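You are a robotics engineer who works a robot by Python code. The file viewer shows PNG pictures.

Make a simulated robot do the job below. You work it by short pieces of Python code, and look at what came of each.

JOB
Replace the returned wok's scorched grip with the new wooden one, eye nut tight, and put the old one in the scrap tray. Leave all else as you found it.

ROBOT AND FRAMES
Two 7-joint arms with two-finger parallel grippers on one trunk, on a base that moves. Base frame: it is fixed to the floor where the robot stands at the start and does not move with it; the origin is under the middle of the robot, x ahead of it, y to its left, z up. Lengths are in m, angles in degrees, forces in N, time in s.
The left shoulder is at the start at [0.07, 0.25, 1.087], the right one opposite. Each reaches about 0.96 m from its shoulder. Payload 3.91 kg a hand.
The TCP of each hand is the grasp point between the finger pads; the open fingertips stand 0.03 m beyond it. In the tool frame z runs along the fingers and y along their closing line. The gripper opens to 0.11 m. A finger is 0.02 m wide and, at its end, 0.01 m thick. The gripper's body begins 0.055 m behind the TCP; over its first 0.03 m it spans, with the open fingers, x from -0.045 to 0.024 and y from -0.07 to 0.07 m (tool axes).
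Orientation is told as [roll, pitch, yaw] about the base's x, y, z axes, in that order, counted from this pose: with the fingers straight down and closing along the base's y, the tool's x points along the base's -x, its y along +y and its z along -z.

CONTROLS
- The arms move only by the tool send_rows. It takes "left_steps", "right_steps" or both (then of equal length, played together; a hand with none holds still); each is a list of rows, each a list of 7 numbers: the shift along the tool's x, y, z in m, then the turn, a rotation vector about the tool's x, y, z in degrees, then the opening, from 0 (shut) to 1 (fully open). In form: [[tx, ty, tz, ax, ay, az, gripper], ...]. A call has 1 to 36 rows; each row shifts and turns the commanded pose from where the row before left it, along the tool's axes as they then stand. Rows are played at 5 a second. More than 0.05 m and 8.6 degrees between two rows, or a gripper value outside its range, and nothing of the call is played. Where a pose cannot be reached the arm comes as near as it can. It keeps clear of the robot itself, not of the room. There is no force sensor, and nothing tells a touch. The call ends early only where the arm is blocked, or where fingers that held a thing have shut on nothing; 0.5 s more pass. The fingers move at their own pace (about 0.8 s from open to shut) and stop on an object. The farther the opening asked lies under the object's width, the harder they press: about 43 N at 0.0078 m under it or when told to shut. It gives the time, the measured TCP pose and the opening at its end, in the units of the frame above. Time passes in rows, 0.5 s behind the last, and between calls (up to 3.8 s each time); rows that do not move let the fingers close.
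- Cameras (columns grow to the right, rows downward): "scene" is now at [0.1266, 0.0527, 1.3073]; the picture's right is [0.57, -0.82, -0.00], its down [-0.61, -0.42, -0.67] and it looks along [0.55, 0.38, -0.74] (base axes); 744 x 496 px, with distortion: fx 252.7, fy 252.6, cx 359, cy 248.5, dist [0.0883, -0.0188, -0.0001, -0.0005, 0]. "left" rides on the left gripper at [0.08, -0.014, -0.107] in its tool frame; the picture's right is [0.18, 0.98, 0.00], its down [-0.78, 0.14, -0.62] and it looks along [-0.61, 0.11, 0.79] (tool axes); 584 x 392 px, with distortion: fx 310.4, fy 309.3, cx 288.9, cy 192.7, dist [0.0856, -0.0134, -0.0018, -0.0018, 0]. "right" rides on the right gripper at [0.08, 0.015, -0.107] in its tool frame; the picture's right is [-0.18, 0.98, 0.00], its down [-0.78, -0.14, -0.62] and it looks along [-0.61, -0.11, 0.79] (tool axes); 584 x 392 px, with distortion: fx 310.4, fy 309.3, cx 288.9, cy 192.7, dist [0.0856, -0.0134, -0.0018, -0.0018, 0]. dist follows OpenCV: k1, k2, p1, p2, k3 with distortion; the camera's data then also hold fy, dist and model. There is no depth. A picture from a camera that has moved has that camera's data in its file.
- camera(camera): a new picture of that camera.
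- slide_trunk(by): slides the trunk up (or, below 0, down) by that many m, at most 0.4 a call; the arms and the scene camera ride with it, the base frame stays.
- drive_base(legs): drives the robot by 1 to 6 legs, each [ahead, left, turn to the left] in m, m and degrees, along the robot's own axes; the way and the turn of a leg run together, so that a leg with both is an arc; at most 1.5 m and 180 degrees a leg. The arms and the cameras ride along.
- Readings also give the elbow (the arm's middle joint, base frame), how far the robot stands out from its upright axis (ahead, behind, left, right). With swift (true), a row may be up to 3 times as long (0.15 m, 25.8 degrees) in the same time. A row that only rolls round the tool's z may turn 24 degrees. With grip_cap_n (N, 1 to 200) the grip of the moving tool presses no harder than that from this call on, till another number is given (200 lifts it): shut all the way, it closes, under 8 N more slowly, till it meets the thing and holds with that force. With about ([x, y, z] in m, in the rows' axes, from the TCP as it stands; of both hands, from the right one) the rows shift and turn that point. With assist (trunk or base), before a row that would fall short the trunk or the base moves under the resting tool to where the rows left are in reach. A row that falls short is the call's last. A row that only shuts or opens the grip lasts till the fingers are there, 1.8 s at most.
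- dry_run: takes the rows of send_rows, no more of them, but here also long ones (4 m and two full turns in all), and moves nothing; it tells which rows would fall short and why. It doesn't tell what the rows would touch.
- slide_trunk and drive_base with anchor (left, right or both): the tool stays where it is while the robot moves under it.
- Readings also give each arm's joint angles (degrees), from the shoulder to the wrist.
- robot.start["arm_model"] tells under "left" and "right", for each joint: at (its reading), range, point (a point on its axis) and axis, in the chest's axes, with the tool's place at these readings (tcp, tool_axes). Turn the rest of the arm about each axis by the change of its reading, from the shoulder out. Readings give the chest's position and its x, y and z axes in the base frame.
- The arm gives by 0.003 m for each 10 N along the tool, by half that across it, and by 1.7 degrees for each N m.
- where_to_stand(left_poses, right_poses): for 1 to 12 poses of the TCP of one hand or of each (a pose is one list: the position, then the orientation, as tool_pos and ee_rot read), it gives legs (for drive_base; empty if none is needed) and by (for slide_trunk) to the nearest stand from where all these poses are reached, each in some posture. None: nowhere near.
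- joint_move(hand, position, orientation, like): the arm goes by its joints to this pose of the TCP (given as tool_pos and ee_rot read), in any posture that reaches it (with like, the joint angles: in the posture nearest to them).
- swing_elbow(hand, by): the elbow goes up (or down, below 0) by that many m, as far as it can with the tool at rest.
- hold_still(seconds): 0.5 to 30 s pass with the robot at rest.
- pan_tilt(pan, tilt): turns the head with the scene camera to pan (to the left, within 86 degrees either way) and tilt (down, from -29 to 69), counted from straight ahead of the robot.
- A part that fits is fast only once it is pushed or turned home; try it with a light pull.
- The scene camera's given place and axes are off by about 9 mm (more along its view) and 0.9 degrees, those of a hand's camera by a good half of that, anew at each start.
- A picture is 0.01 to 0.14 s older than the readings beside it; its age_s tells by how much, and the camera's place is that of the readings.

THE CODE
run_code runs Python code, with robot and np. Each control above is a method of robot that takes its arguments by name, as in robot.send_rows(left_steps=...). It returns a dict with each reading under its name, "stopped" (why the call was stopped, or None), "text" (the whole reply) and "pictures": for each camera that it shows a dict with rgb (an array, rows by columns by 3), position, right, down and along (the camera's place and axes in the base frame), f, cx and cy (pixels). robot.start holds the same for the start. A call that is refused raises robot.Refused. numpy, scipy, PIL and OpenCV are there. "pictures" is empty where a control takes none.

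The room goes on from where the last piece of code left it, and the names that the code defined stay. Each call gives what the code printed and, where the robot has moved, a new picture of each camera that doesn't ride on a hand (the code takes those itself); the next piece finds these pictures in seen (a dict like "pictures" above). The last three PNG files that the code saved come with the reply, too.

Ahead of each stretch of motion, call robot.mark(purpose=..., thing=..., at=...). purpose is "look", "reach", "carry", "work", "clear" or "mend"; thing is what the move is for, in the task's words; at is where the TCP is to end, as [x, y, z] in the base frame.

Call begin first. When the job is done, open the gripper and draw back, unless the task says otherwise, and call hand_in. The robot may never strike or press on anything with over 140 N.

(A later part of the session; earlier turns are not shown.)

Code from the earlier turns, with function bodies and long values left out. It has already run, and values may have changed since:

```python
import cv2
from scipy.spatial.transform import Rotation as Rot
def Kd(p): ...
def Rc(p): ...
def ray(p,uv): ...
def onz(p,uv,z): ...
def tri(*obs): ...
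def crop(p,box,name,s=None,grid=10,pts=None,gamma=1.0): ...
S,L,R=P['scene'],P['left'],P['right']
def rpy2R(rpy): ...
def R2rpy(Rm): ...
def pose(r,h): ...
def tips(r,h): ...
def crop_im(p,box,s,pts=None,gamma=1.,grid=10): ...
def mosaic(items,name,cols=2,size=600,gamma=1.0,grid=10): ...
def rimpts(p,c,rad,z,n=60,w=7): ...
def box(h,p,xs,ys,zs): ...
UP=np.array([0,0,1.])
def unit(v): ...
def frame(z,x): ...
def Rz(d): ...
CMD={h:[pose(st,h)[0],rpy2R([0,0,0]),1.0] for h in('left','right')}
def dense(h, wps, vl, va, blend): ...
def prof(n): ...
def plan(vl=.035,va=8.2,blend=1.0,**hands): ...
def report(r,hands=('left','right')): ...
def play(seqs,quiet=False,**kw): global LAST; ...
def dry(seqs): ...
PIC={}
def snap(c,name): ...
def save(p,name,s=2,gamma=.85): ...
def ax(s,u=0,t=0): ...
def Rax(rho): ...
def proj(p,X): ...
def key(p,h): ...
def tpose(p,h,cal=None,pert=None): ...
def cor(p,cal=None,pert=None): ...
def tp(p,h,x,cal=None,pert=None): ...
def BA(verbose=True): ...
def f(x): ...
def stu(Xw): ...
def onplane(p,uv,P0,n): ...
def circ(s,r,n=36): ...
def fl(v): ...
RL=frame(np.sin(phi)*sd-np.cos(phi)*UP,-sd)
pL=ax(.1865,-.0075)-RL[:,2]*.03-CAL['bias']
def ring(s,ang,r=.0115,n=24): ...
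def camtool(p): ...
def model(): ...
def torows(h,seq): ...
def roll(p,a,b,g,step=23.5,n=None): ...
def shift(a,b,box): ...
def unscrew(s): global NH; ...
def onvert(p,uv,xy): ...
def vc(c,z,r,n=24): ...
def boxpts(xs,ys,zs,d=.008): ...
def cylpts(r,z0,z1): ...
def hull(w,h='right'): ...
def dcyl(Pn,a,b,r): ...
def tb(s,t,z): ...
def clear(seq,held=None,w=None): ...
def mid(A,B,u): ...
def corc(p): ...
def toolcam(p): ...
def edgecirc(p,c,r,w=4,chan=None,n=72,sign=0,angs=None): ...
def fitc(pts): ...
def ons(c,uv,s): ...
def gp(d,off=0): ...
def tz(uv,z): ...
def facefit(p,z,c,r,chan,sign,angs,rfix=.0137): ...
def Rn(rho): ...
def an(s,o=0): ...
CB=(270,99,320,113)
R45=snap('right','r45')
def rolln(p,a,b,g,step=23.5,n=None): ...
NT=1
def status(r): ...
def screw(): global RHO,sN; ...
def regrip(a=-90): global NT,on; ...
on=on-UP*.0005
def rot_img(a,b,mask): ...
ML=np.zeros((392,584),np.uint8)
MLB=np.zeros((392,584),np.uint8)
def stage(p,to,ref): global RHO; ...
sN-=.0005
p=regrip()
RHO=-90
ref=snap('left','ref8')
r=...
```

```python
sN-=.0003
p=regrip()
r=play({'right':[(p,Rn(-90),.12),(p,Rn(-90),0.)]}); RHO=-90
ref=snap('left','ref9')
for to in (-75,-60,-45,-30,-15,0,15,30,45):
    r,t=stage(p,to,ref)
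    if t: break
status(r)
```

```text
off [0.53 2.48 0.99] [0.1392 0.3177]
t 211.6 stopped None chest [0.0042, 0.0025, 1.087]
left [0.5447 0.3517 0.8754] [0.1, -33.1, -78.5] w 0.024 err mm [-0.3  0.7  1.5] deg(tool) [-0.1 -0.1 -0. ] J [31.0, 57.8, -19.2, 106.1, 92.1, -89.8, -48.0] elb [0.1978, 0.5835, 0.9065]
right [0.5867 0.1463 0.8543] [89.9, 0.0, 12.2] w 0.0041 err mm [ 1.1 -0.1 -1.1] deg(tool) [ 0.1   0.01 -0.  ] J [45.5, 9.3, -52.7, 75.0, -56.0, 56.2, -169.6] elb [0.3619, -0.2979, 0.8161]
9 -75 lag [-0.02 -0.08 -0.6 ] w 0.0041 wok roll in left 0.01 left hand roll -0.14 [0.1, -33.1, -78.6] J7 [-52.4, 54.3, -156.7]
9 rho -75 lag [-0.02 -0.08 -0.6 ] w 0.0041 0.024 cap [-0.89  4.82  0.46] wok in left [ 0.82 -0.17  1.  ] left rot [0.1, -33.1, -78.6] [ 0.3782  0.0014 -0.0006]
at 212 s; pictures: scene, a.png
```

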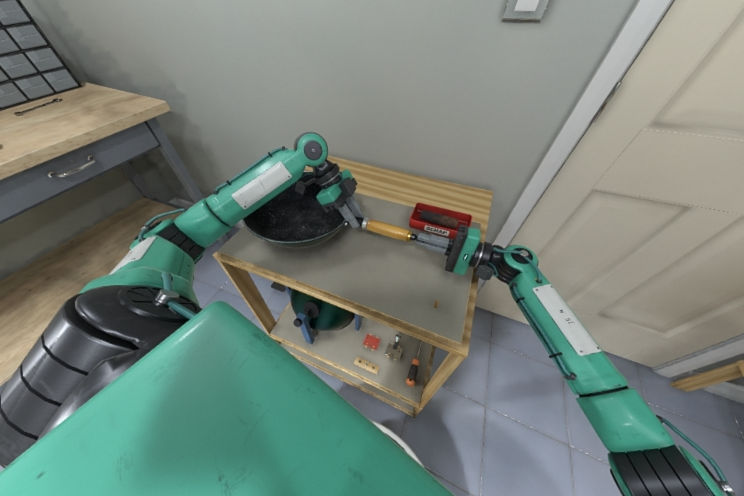

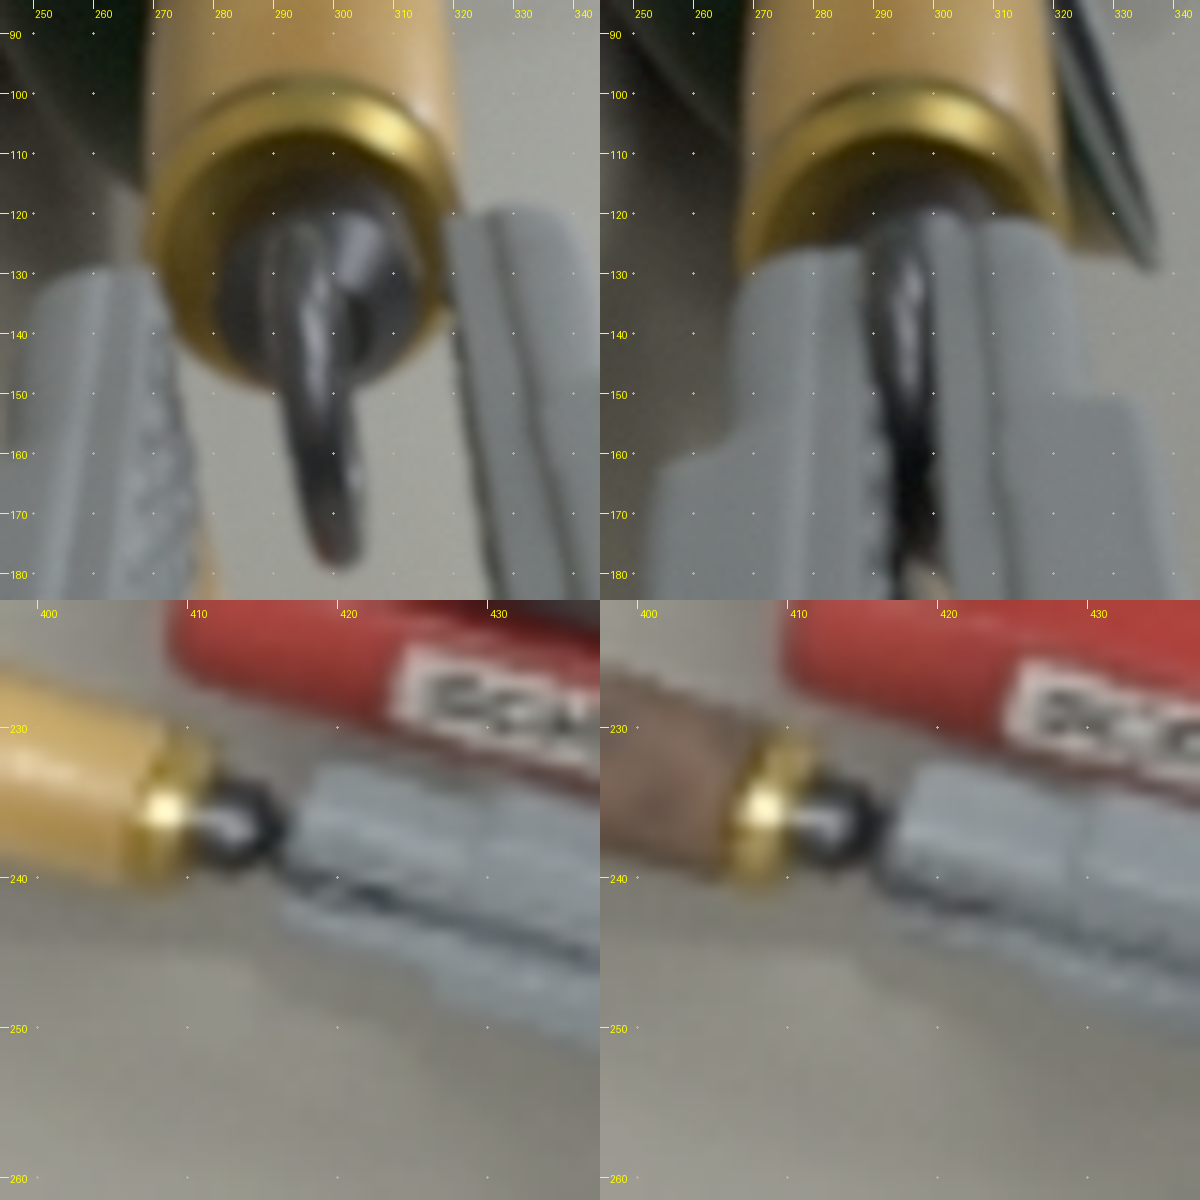

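```python
for to in (-62,-50,-38,-26,-15):
    r,t=stage(p,to,ref)
    e=Rot.from_matrix(CMD['right'][1].T@pose(r,'right')[1]).as_rotvec(degrees=True)
    if e[2]<-1.3 or r['right_width']>.0048 or abs(rot_img(ref,PIC[f'g{NT}_{to}l'],ML) or 9)>.5: break
status(r)
```

```text
9 -62 lag [ 0.01  0.01 -0.5 ] w 0.004 wok roll in left 0.02 left hand roll -0.12 [0.1, -33.1, -78.6] J7 [-50.2, 53.4, -144.8]
9 -50 lag [-0.16 -0.07 -1.  ] w 0.004 wok roll in left 0.0 left hand roll -0.1 [0.0, -33.1, -78.6] J7 [-48.2, 52.4, -134.1]
9 rho -50 lag [-0.16 -0.07 -1.  ] w 0.004 0.024 cap [-1.13  5.48  0.58] wok in left [ 0.83 -0.16  1.  ] left rot [0.0, -33.1, -78.6] [ 0.3782  0.0012 -0.0005]
at 213 s; pictures: scene, a.png
```

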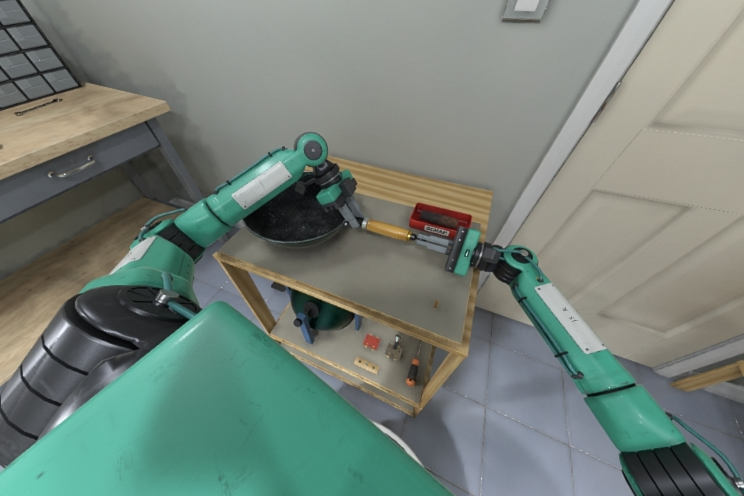

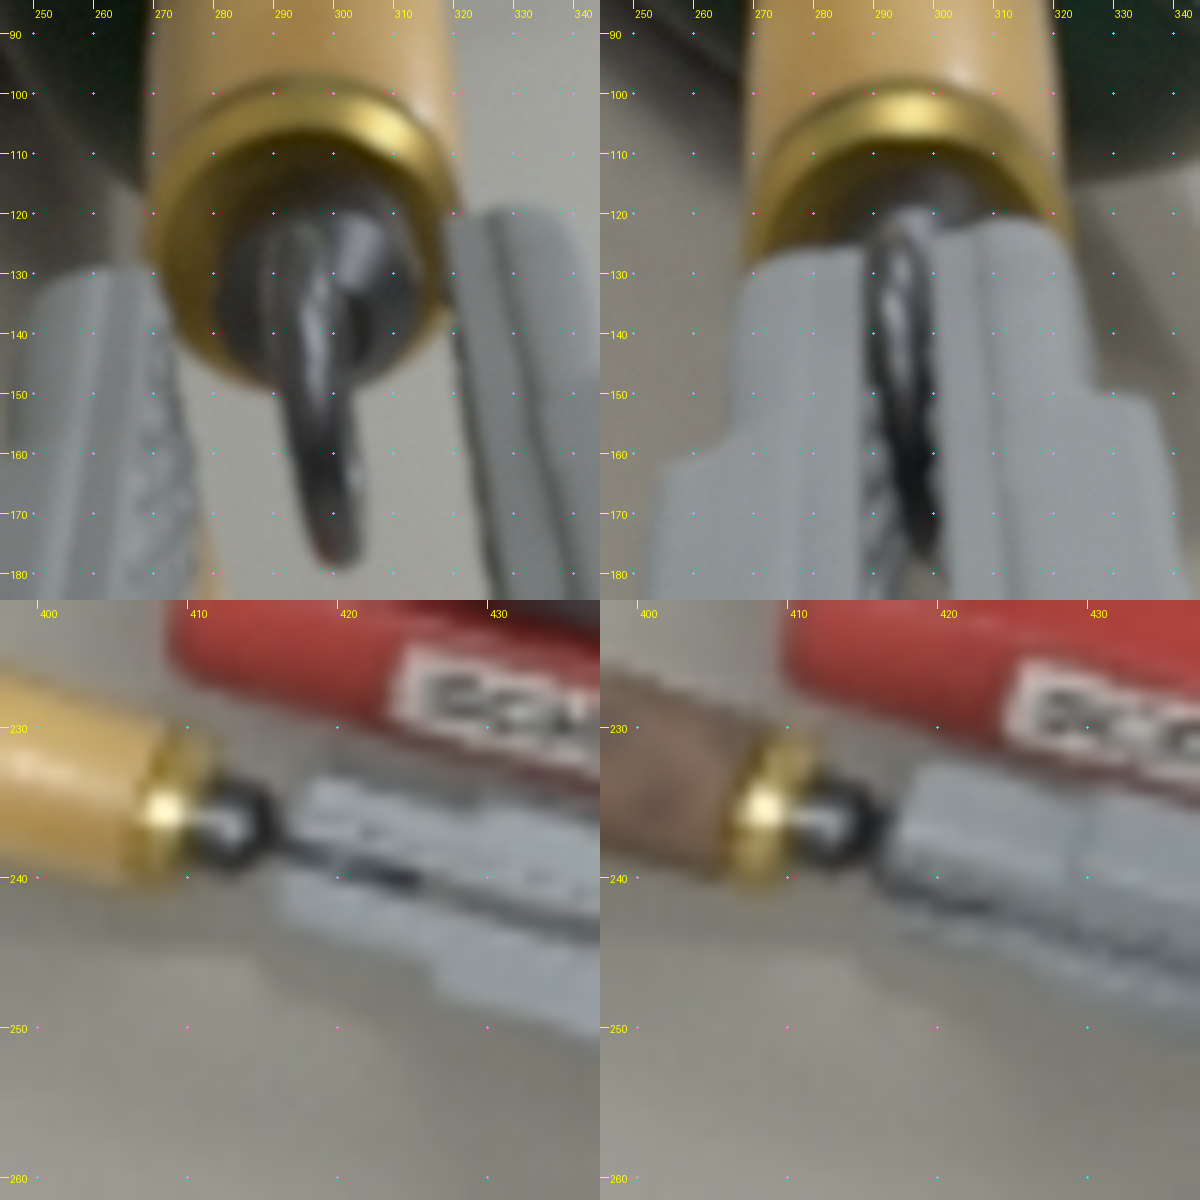

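```python
for to in (-39,-28,-18,-8,2):
    r,t=stage(p,to,ref)
    e=Rot.from_matrix(CMD['right'][1].T@pose(r,'right')[1]).as_rotvec(degrees=True); wr=rot_img(ref,PIC[f'g{NT}_{to}l'],ML)
    if e[2]<-1.4 or r['right_width']>.0048 or wr is None or abs(wr)>.5: break
status(r)
```

```text
9 -39 lag [-0.14  0.14 -1.3 ] w 0.0042 wok roll in left -0.01 left hand roll 0.05 [-0.2, -32.9, -78.5] J7 [-46.2, 51.6, -124.6]
9 -28 lag [-0.09  0.01 -1.2 ] w 0.0052 wok roll in left -0.03 left hand roll 0.11 [-0.3, -32.9, -78.3] J7 [-44.2, 50.7, -114.5]
9 rho -28 lag [-0.09  0.01 -1.2 ] w 0.0052 0.024 cap [-0.42  3.91  0.61] wok in left [ 0.87 -0.13  1.  ] left rot [-0.3, -32.9, -78.3] [ 0.3783  0.0017 -0.0009]
at 215 s; pictures: scene, a.png
```

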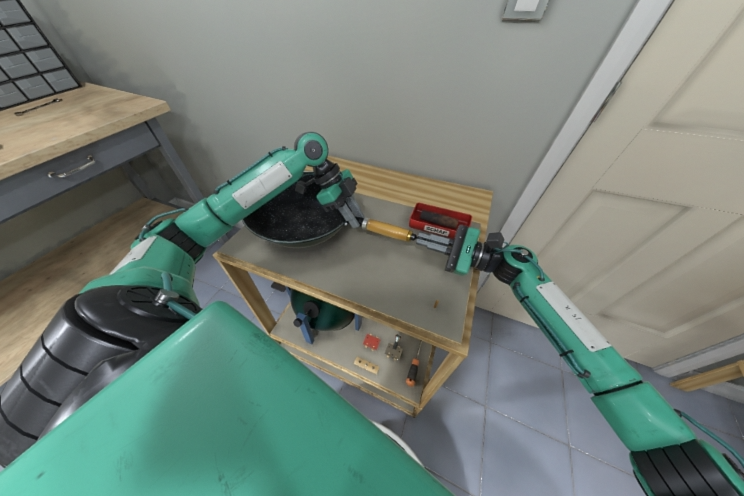

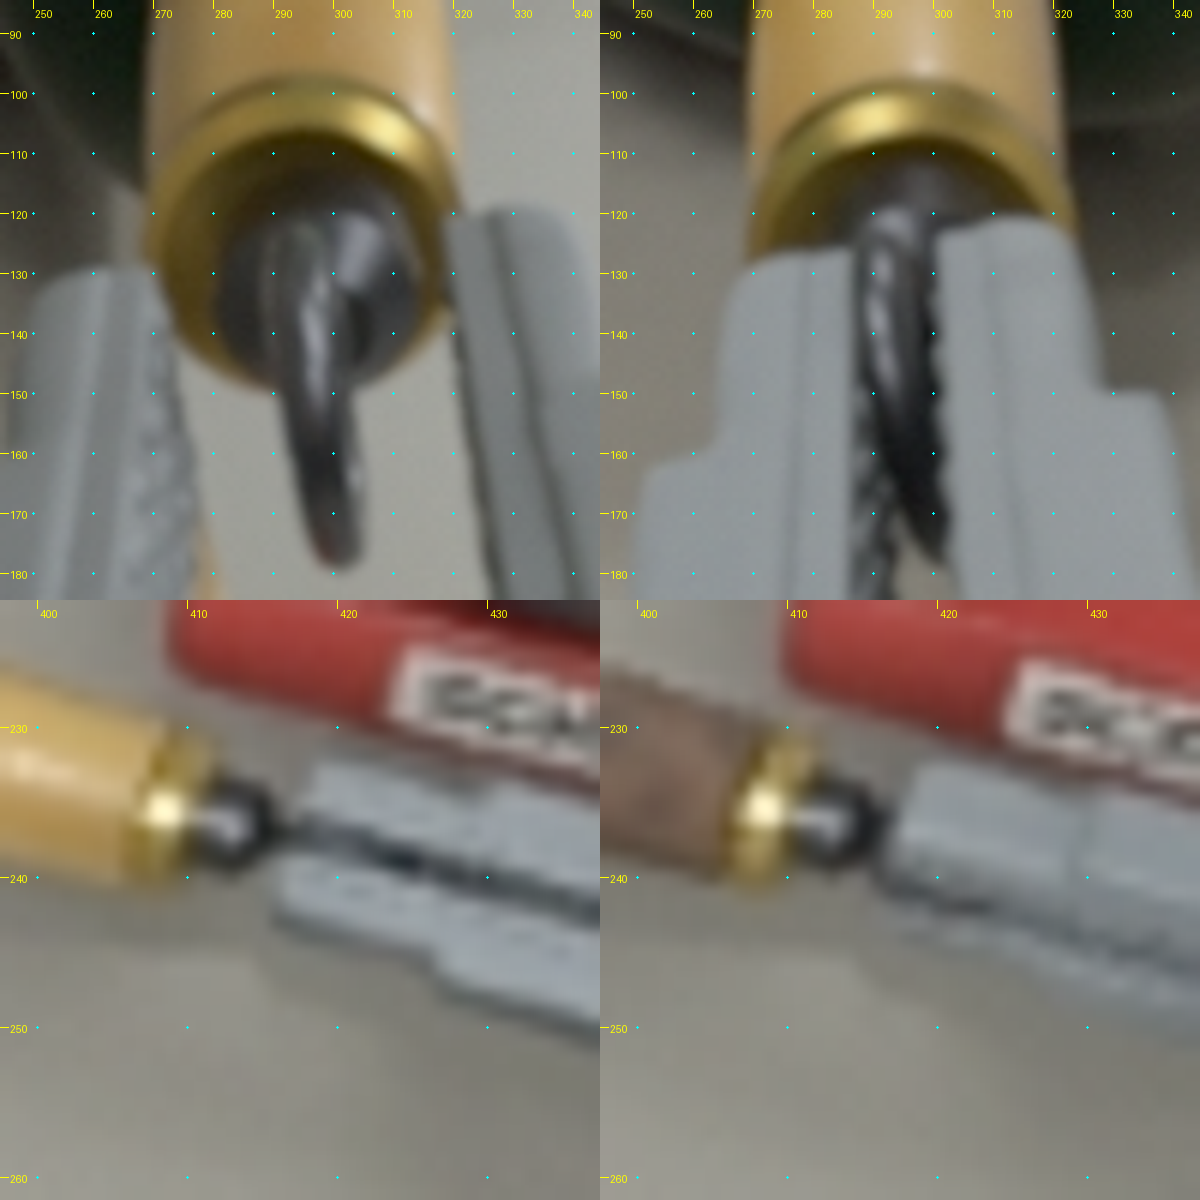

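```python
pr=an(.47)+UP*.08; pl2=pL-RL[:,2]*.13
robot.mark(purpose='clear',thing='eye nut and wok',at=fl(pr))
r=play({'right':[(p,Rn(-33),.1),(p,Rn(-33),.34),(p,Rn(-33),.4)],'left':[(pL,RL,0.),(pL,RL,.25),(pL,RL,.45)]},quiet=True)
pl=plan(vl=.025,right=[(an(.425,on),Rn(-33),.6),(pr,Rn(-25),1.)],left=[(pL-RL[:,2]*.06,RL,.5),(pl2,RL,1.)])
r=play(pl)
R50,S50,L50=snap('right','r50'),snap('scene','s50'),snap('left','l50')
for n,b in [('tray',(412,218,468,244)),('edge',(290,270,460,355)),('wok',(245,225,320,252)),('fer',(357,214,368,232)),('shelf',(350,330,420,390))]: print(n,shift(S,S50,b))
mosaic([(S,(200,140,500,420)),(S50,(200,140,500,420)),(S50,(340,185,440,285)),(R50,(230,70,350,210))],'a.png',gamma=.8,grid=20)
save(R50,'b.png')
```

```text
t 217.7 stopped None chest [0.0044, 0.0026, 1.0872]
left [0.5303 0.4188 0.9836] [-0.2, -33.0, -78.6] w 0.1099 err mm [-0.5 -1.6  0.7] deg(tool) [0.25 0.   0.08] J [39.3, 64.4, -13.7, 101.9, 102.5, -100.7, -48.9] elb [0.196, 0.6106, 0.9594]
right [0.6112 0.0572 0.9334] [90.0, 64.9, 12.0] w 0.1102 err mm [ 4.2  0.1 -1.3] deg(tool) [-0.17 -0.08 -0.1 ] J [56.5, 23.1, -59.8, 82.0, -39.4, 54.7, -104.1] elb [0.3849, -0.3909, 0.8851]
tray [-1.03 -0.89  0.75]
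edge [ 0.08 -0.15  0.94]
wok [-1.14  0.27  0.99]
fer [-0.26  0.02  0.96]
shelf [ 0.09 -0.03  0.99]
at 218 s; pictures: scene, a.png, b.png
```

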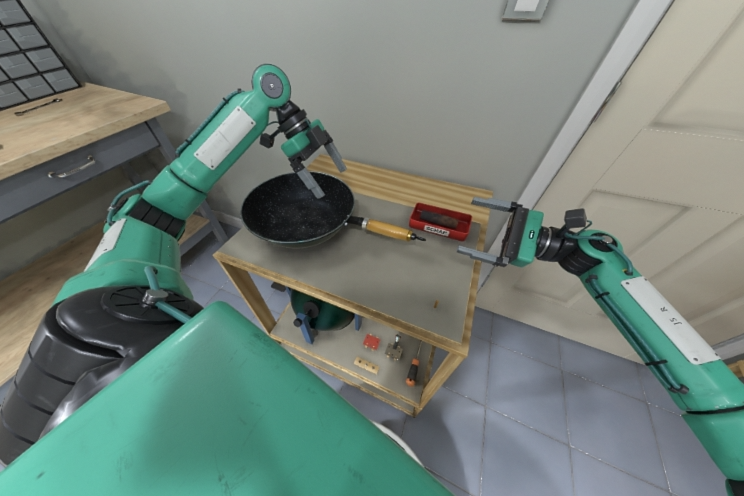

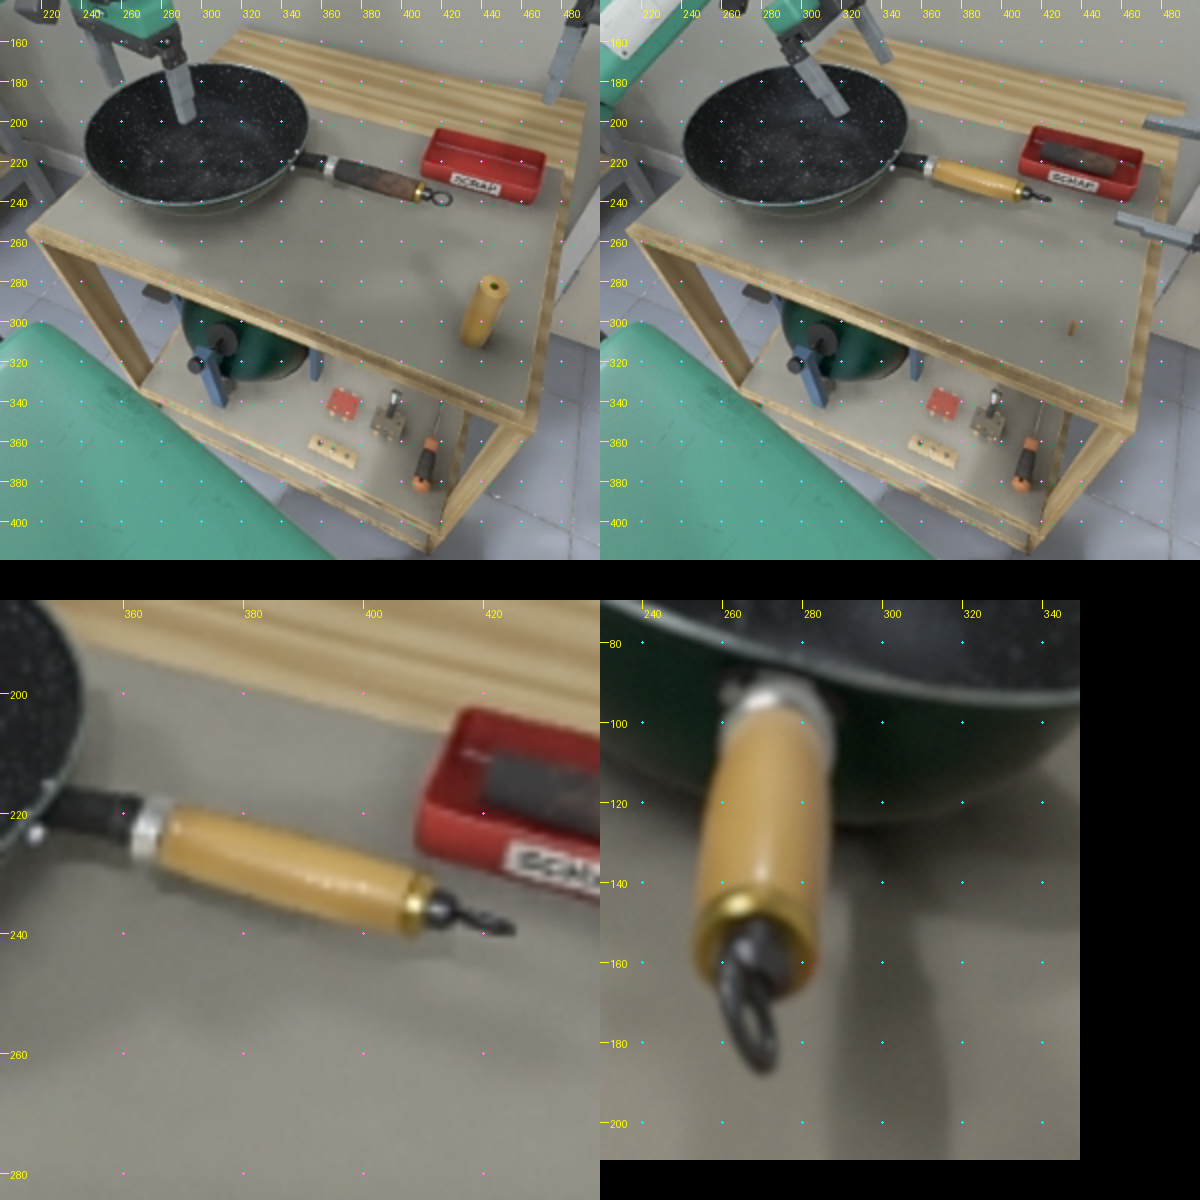

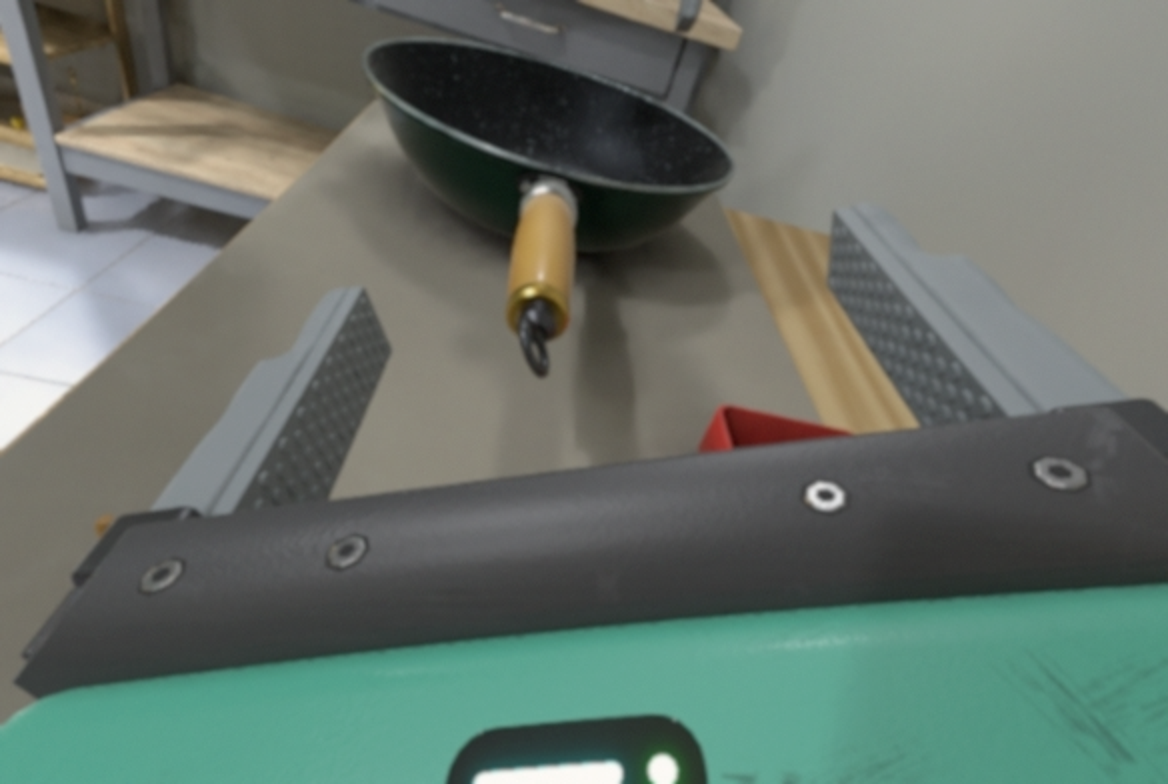

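Request:
hand_in()

```text
Handed in.
```

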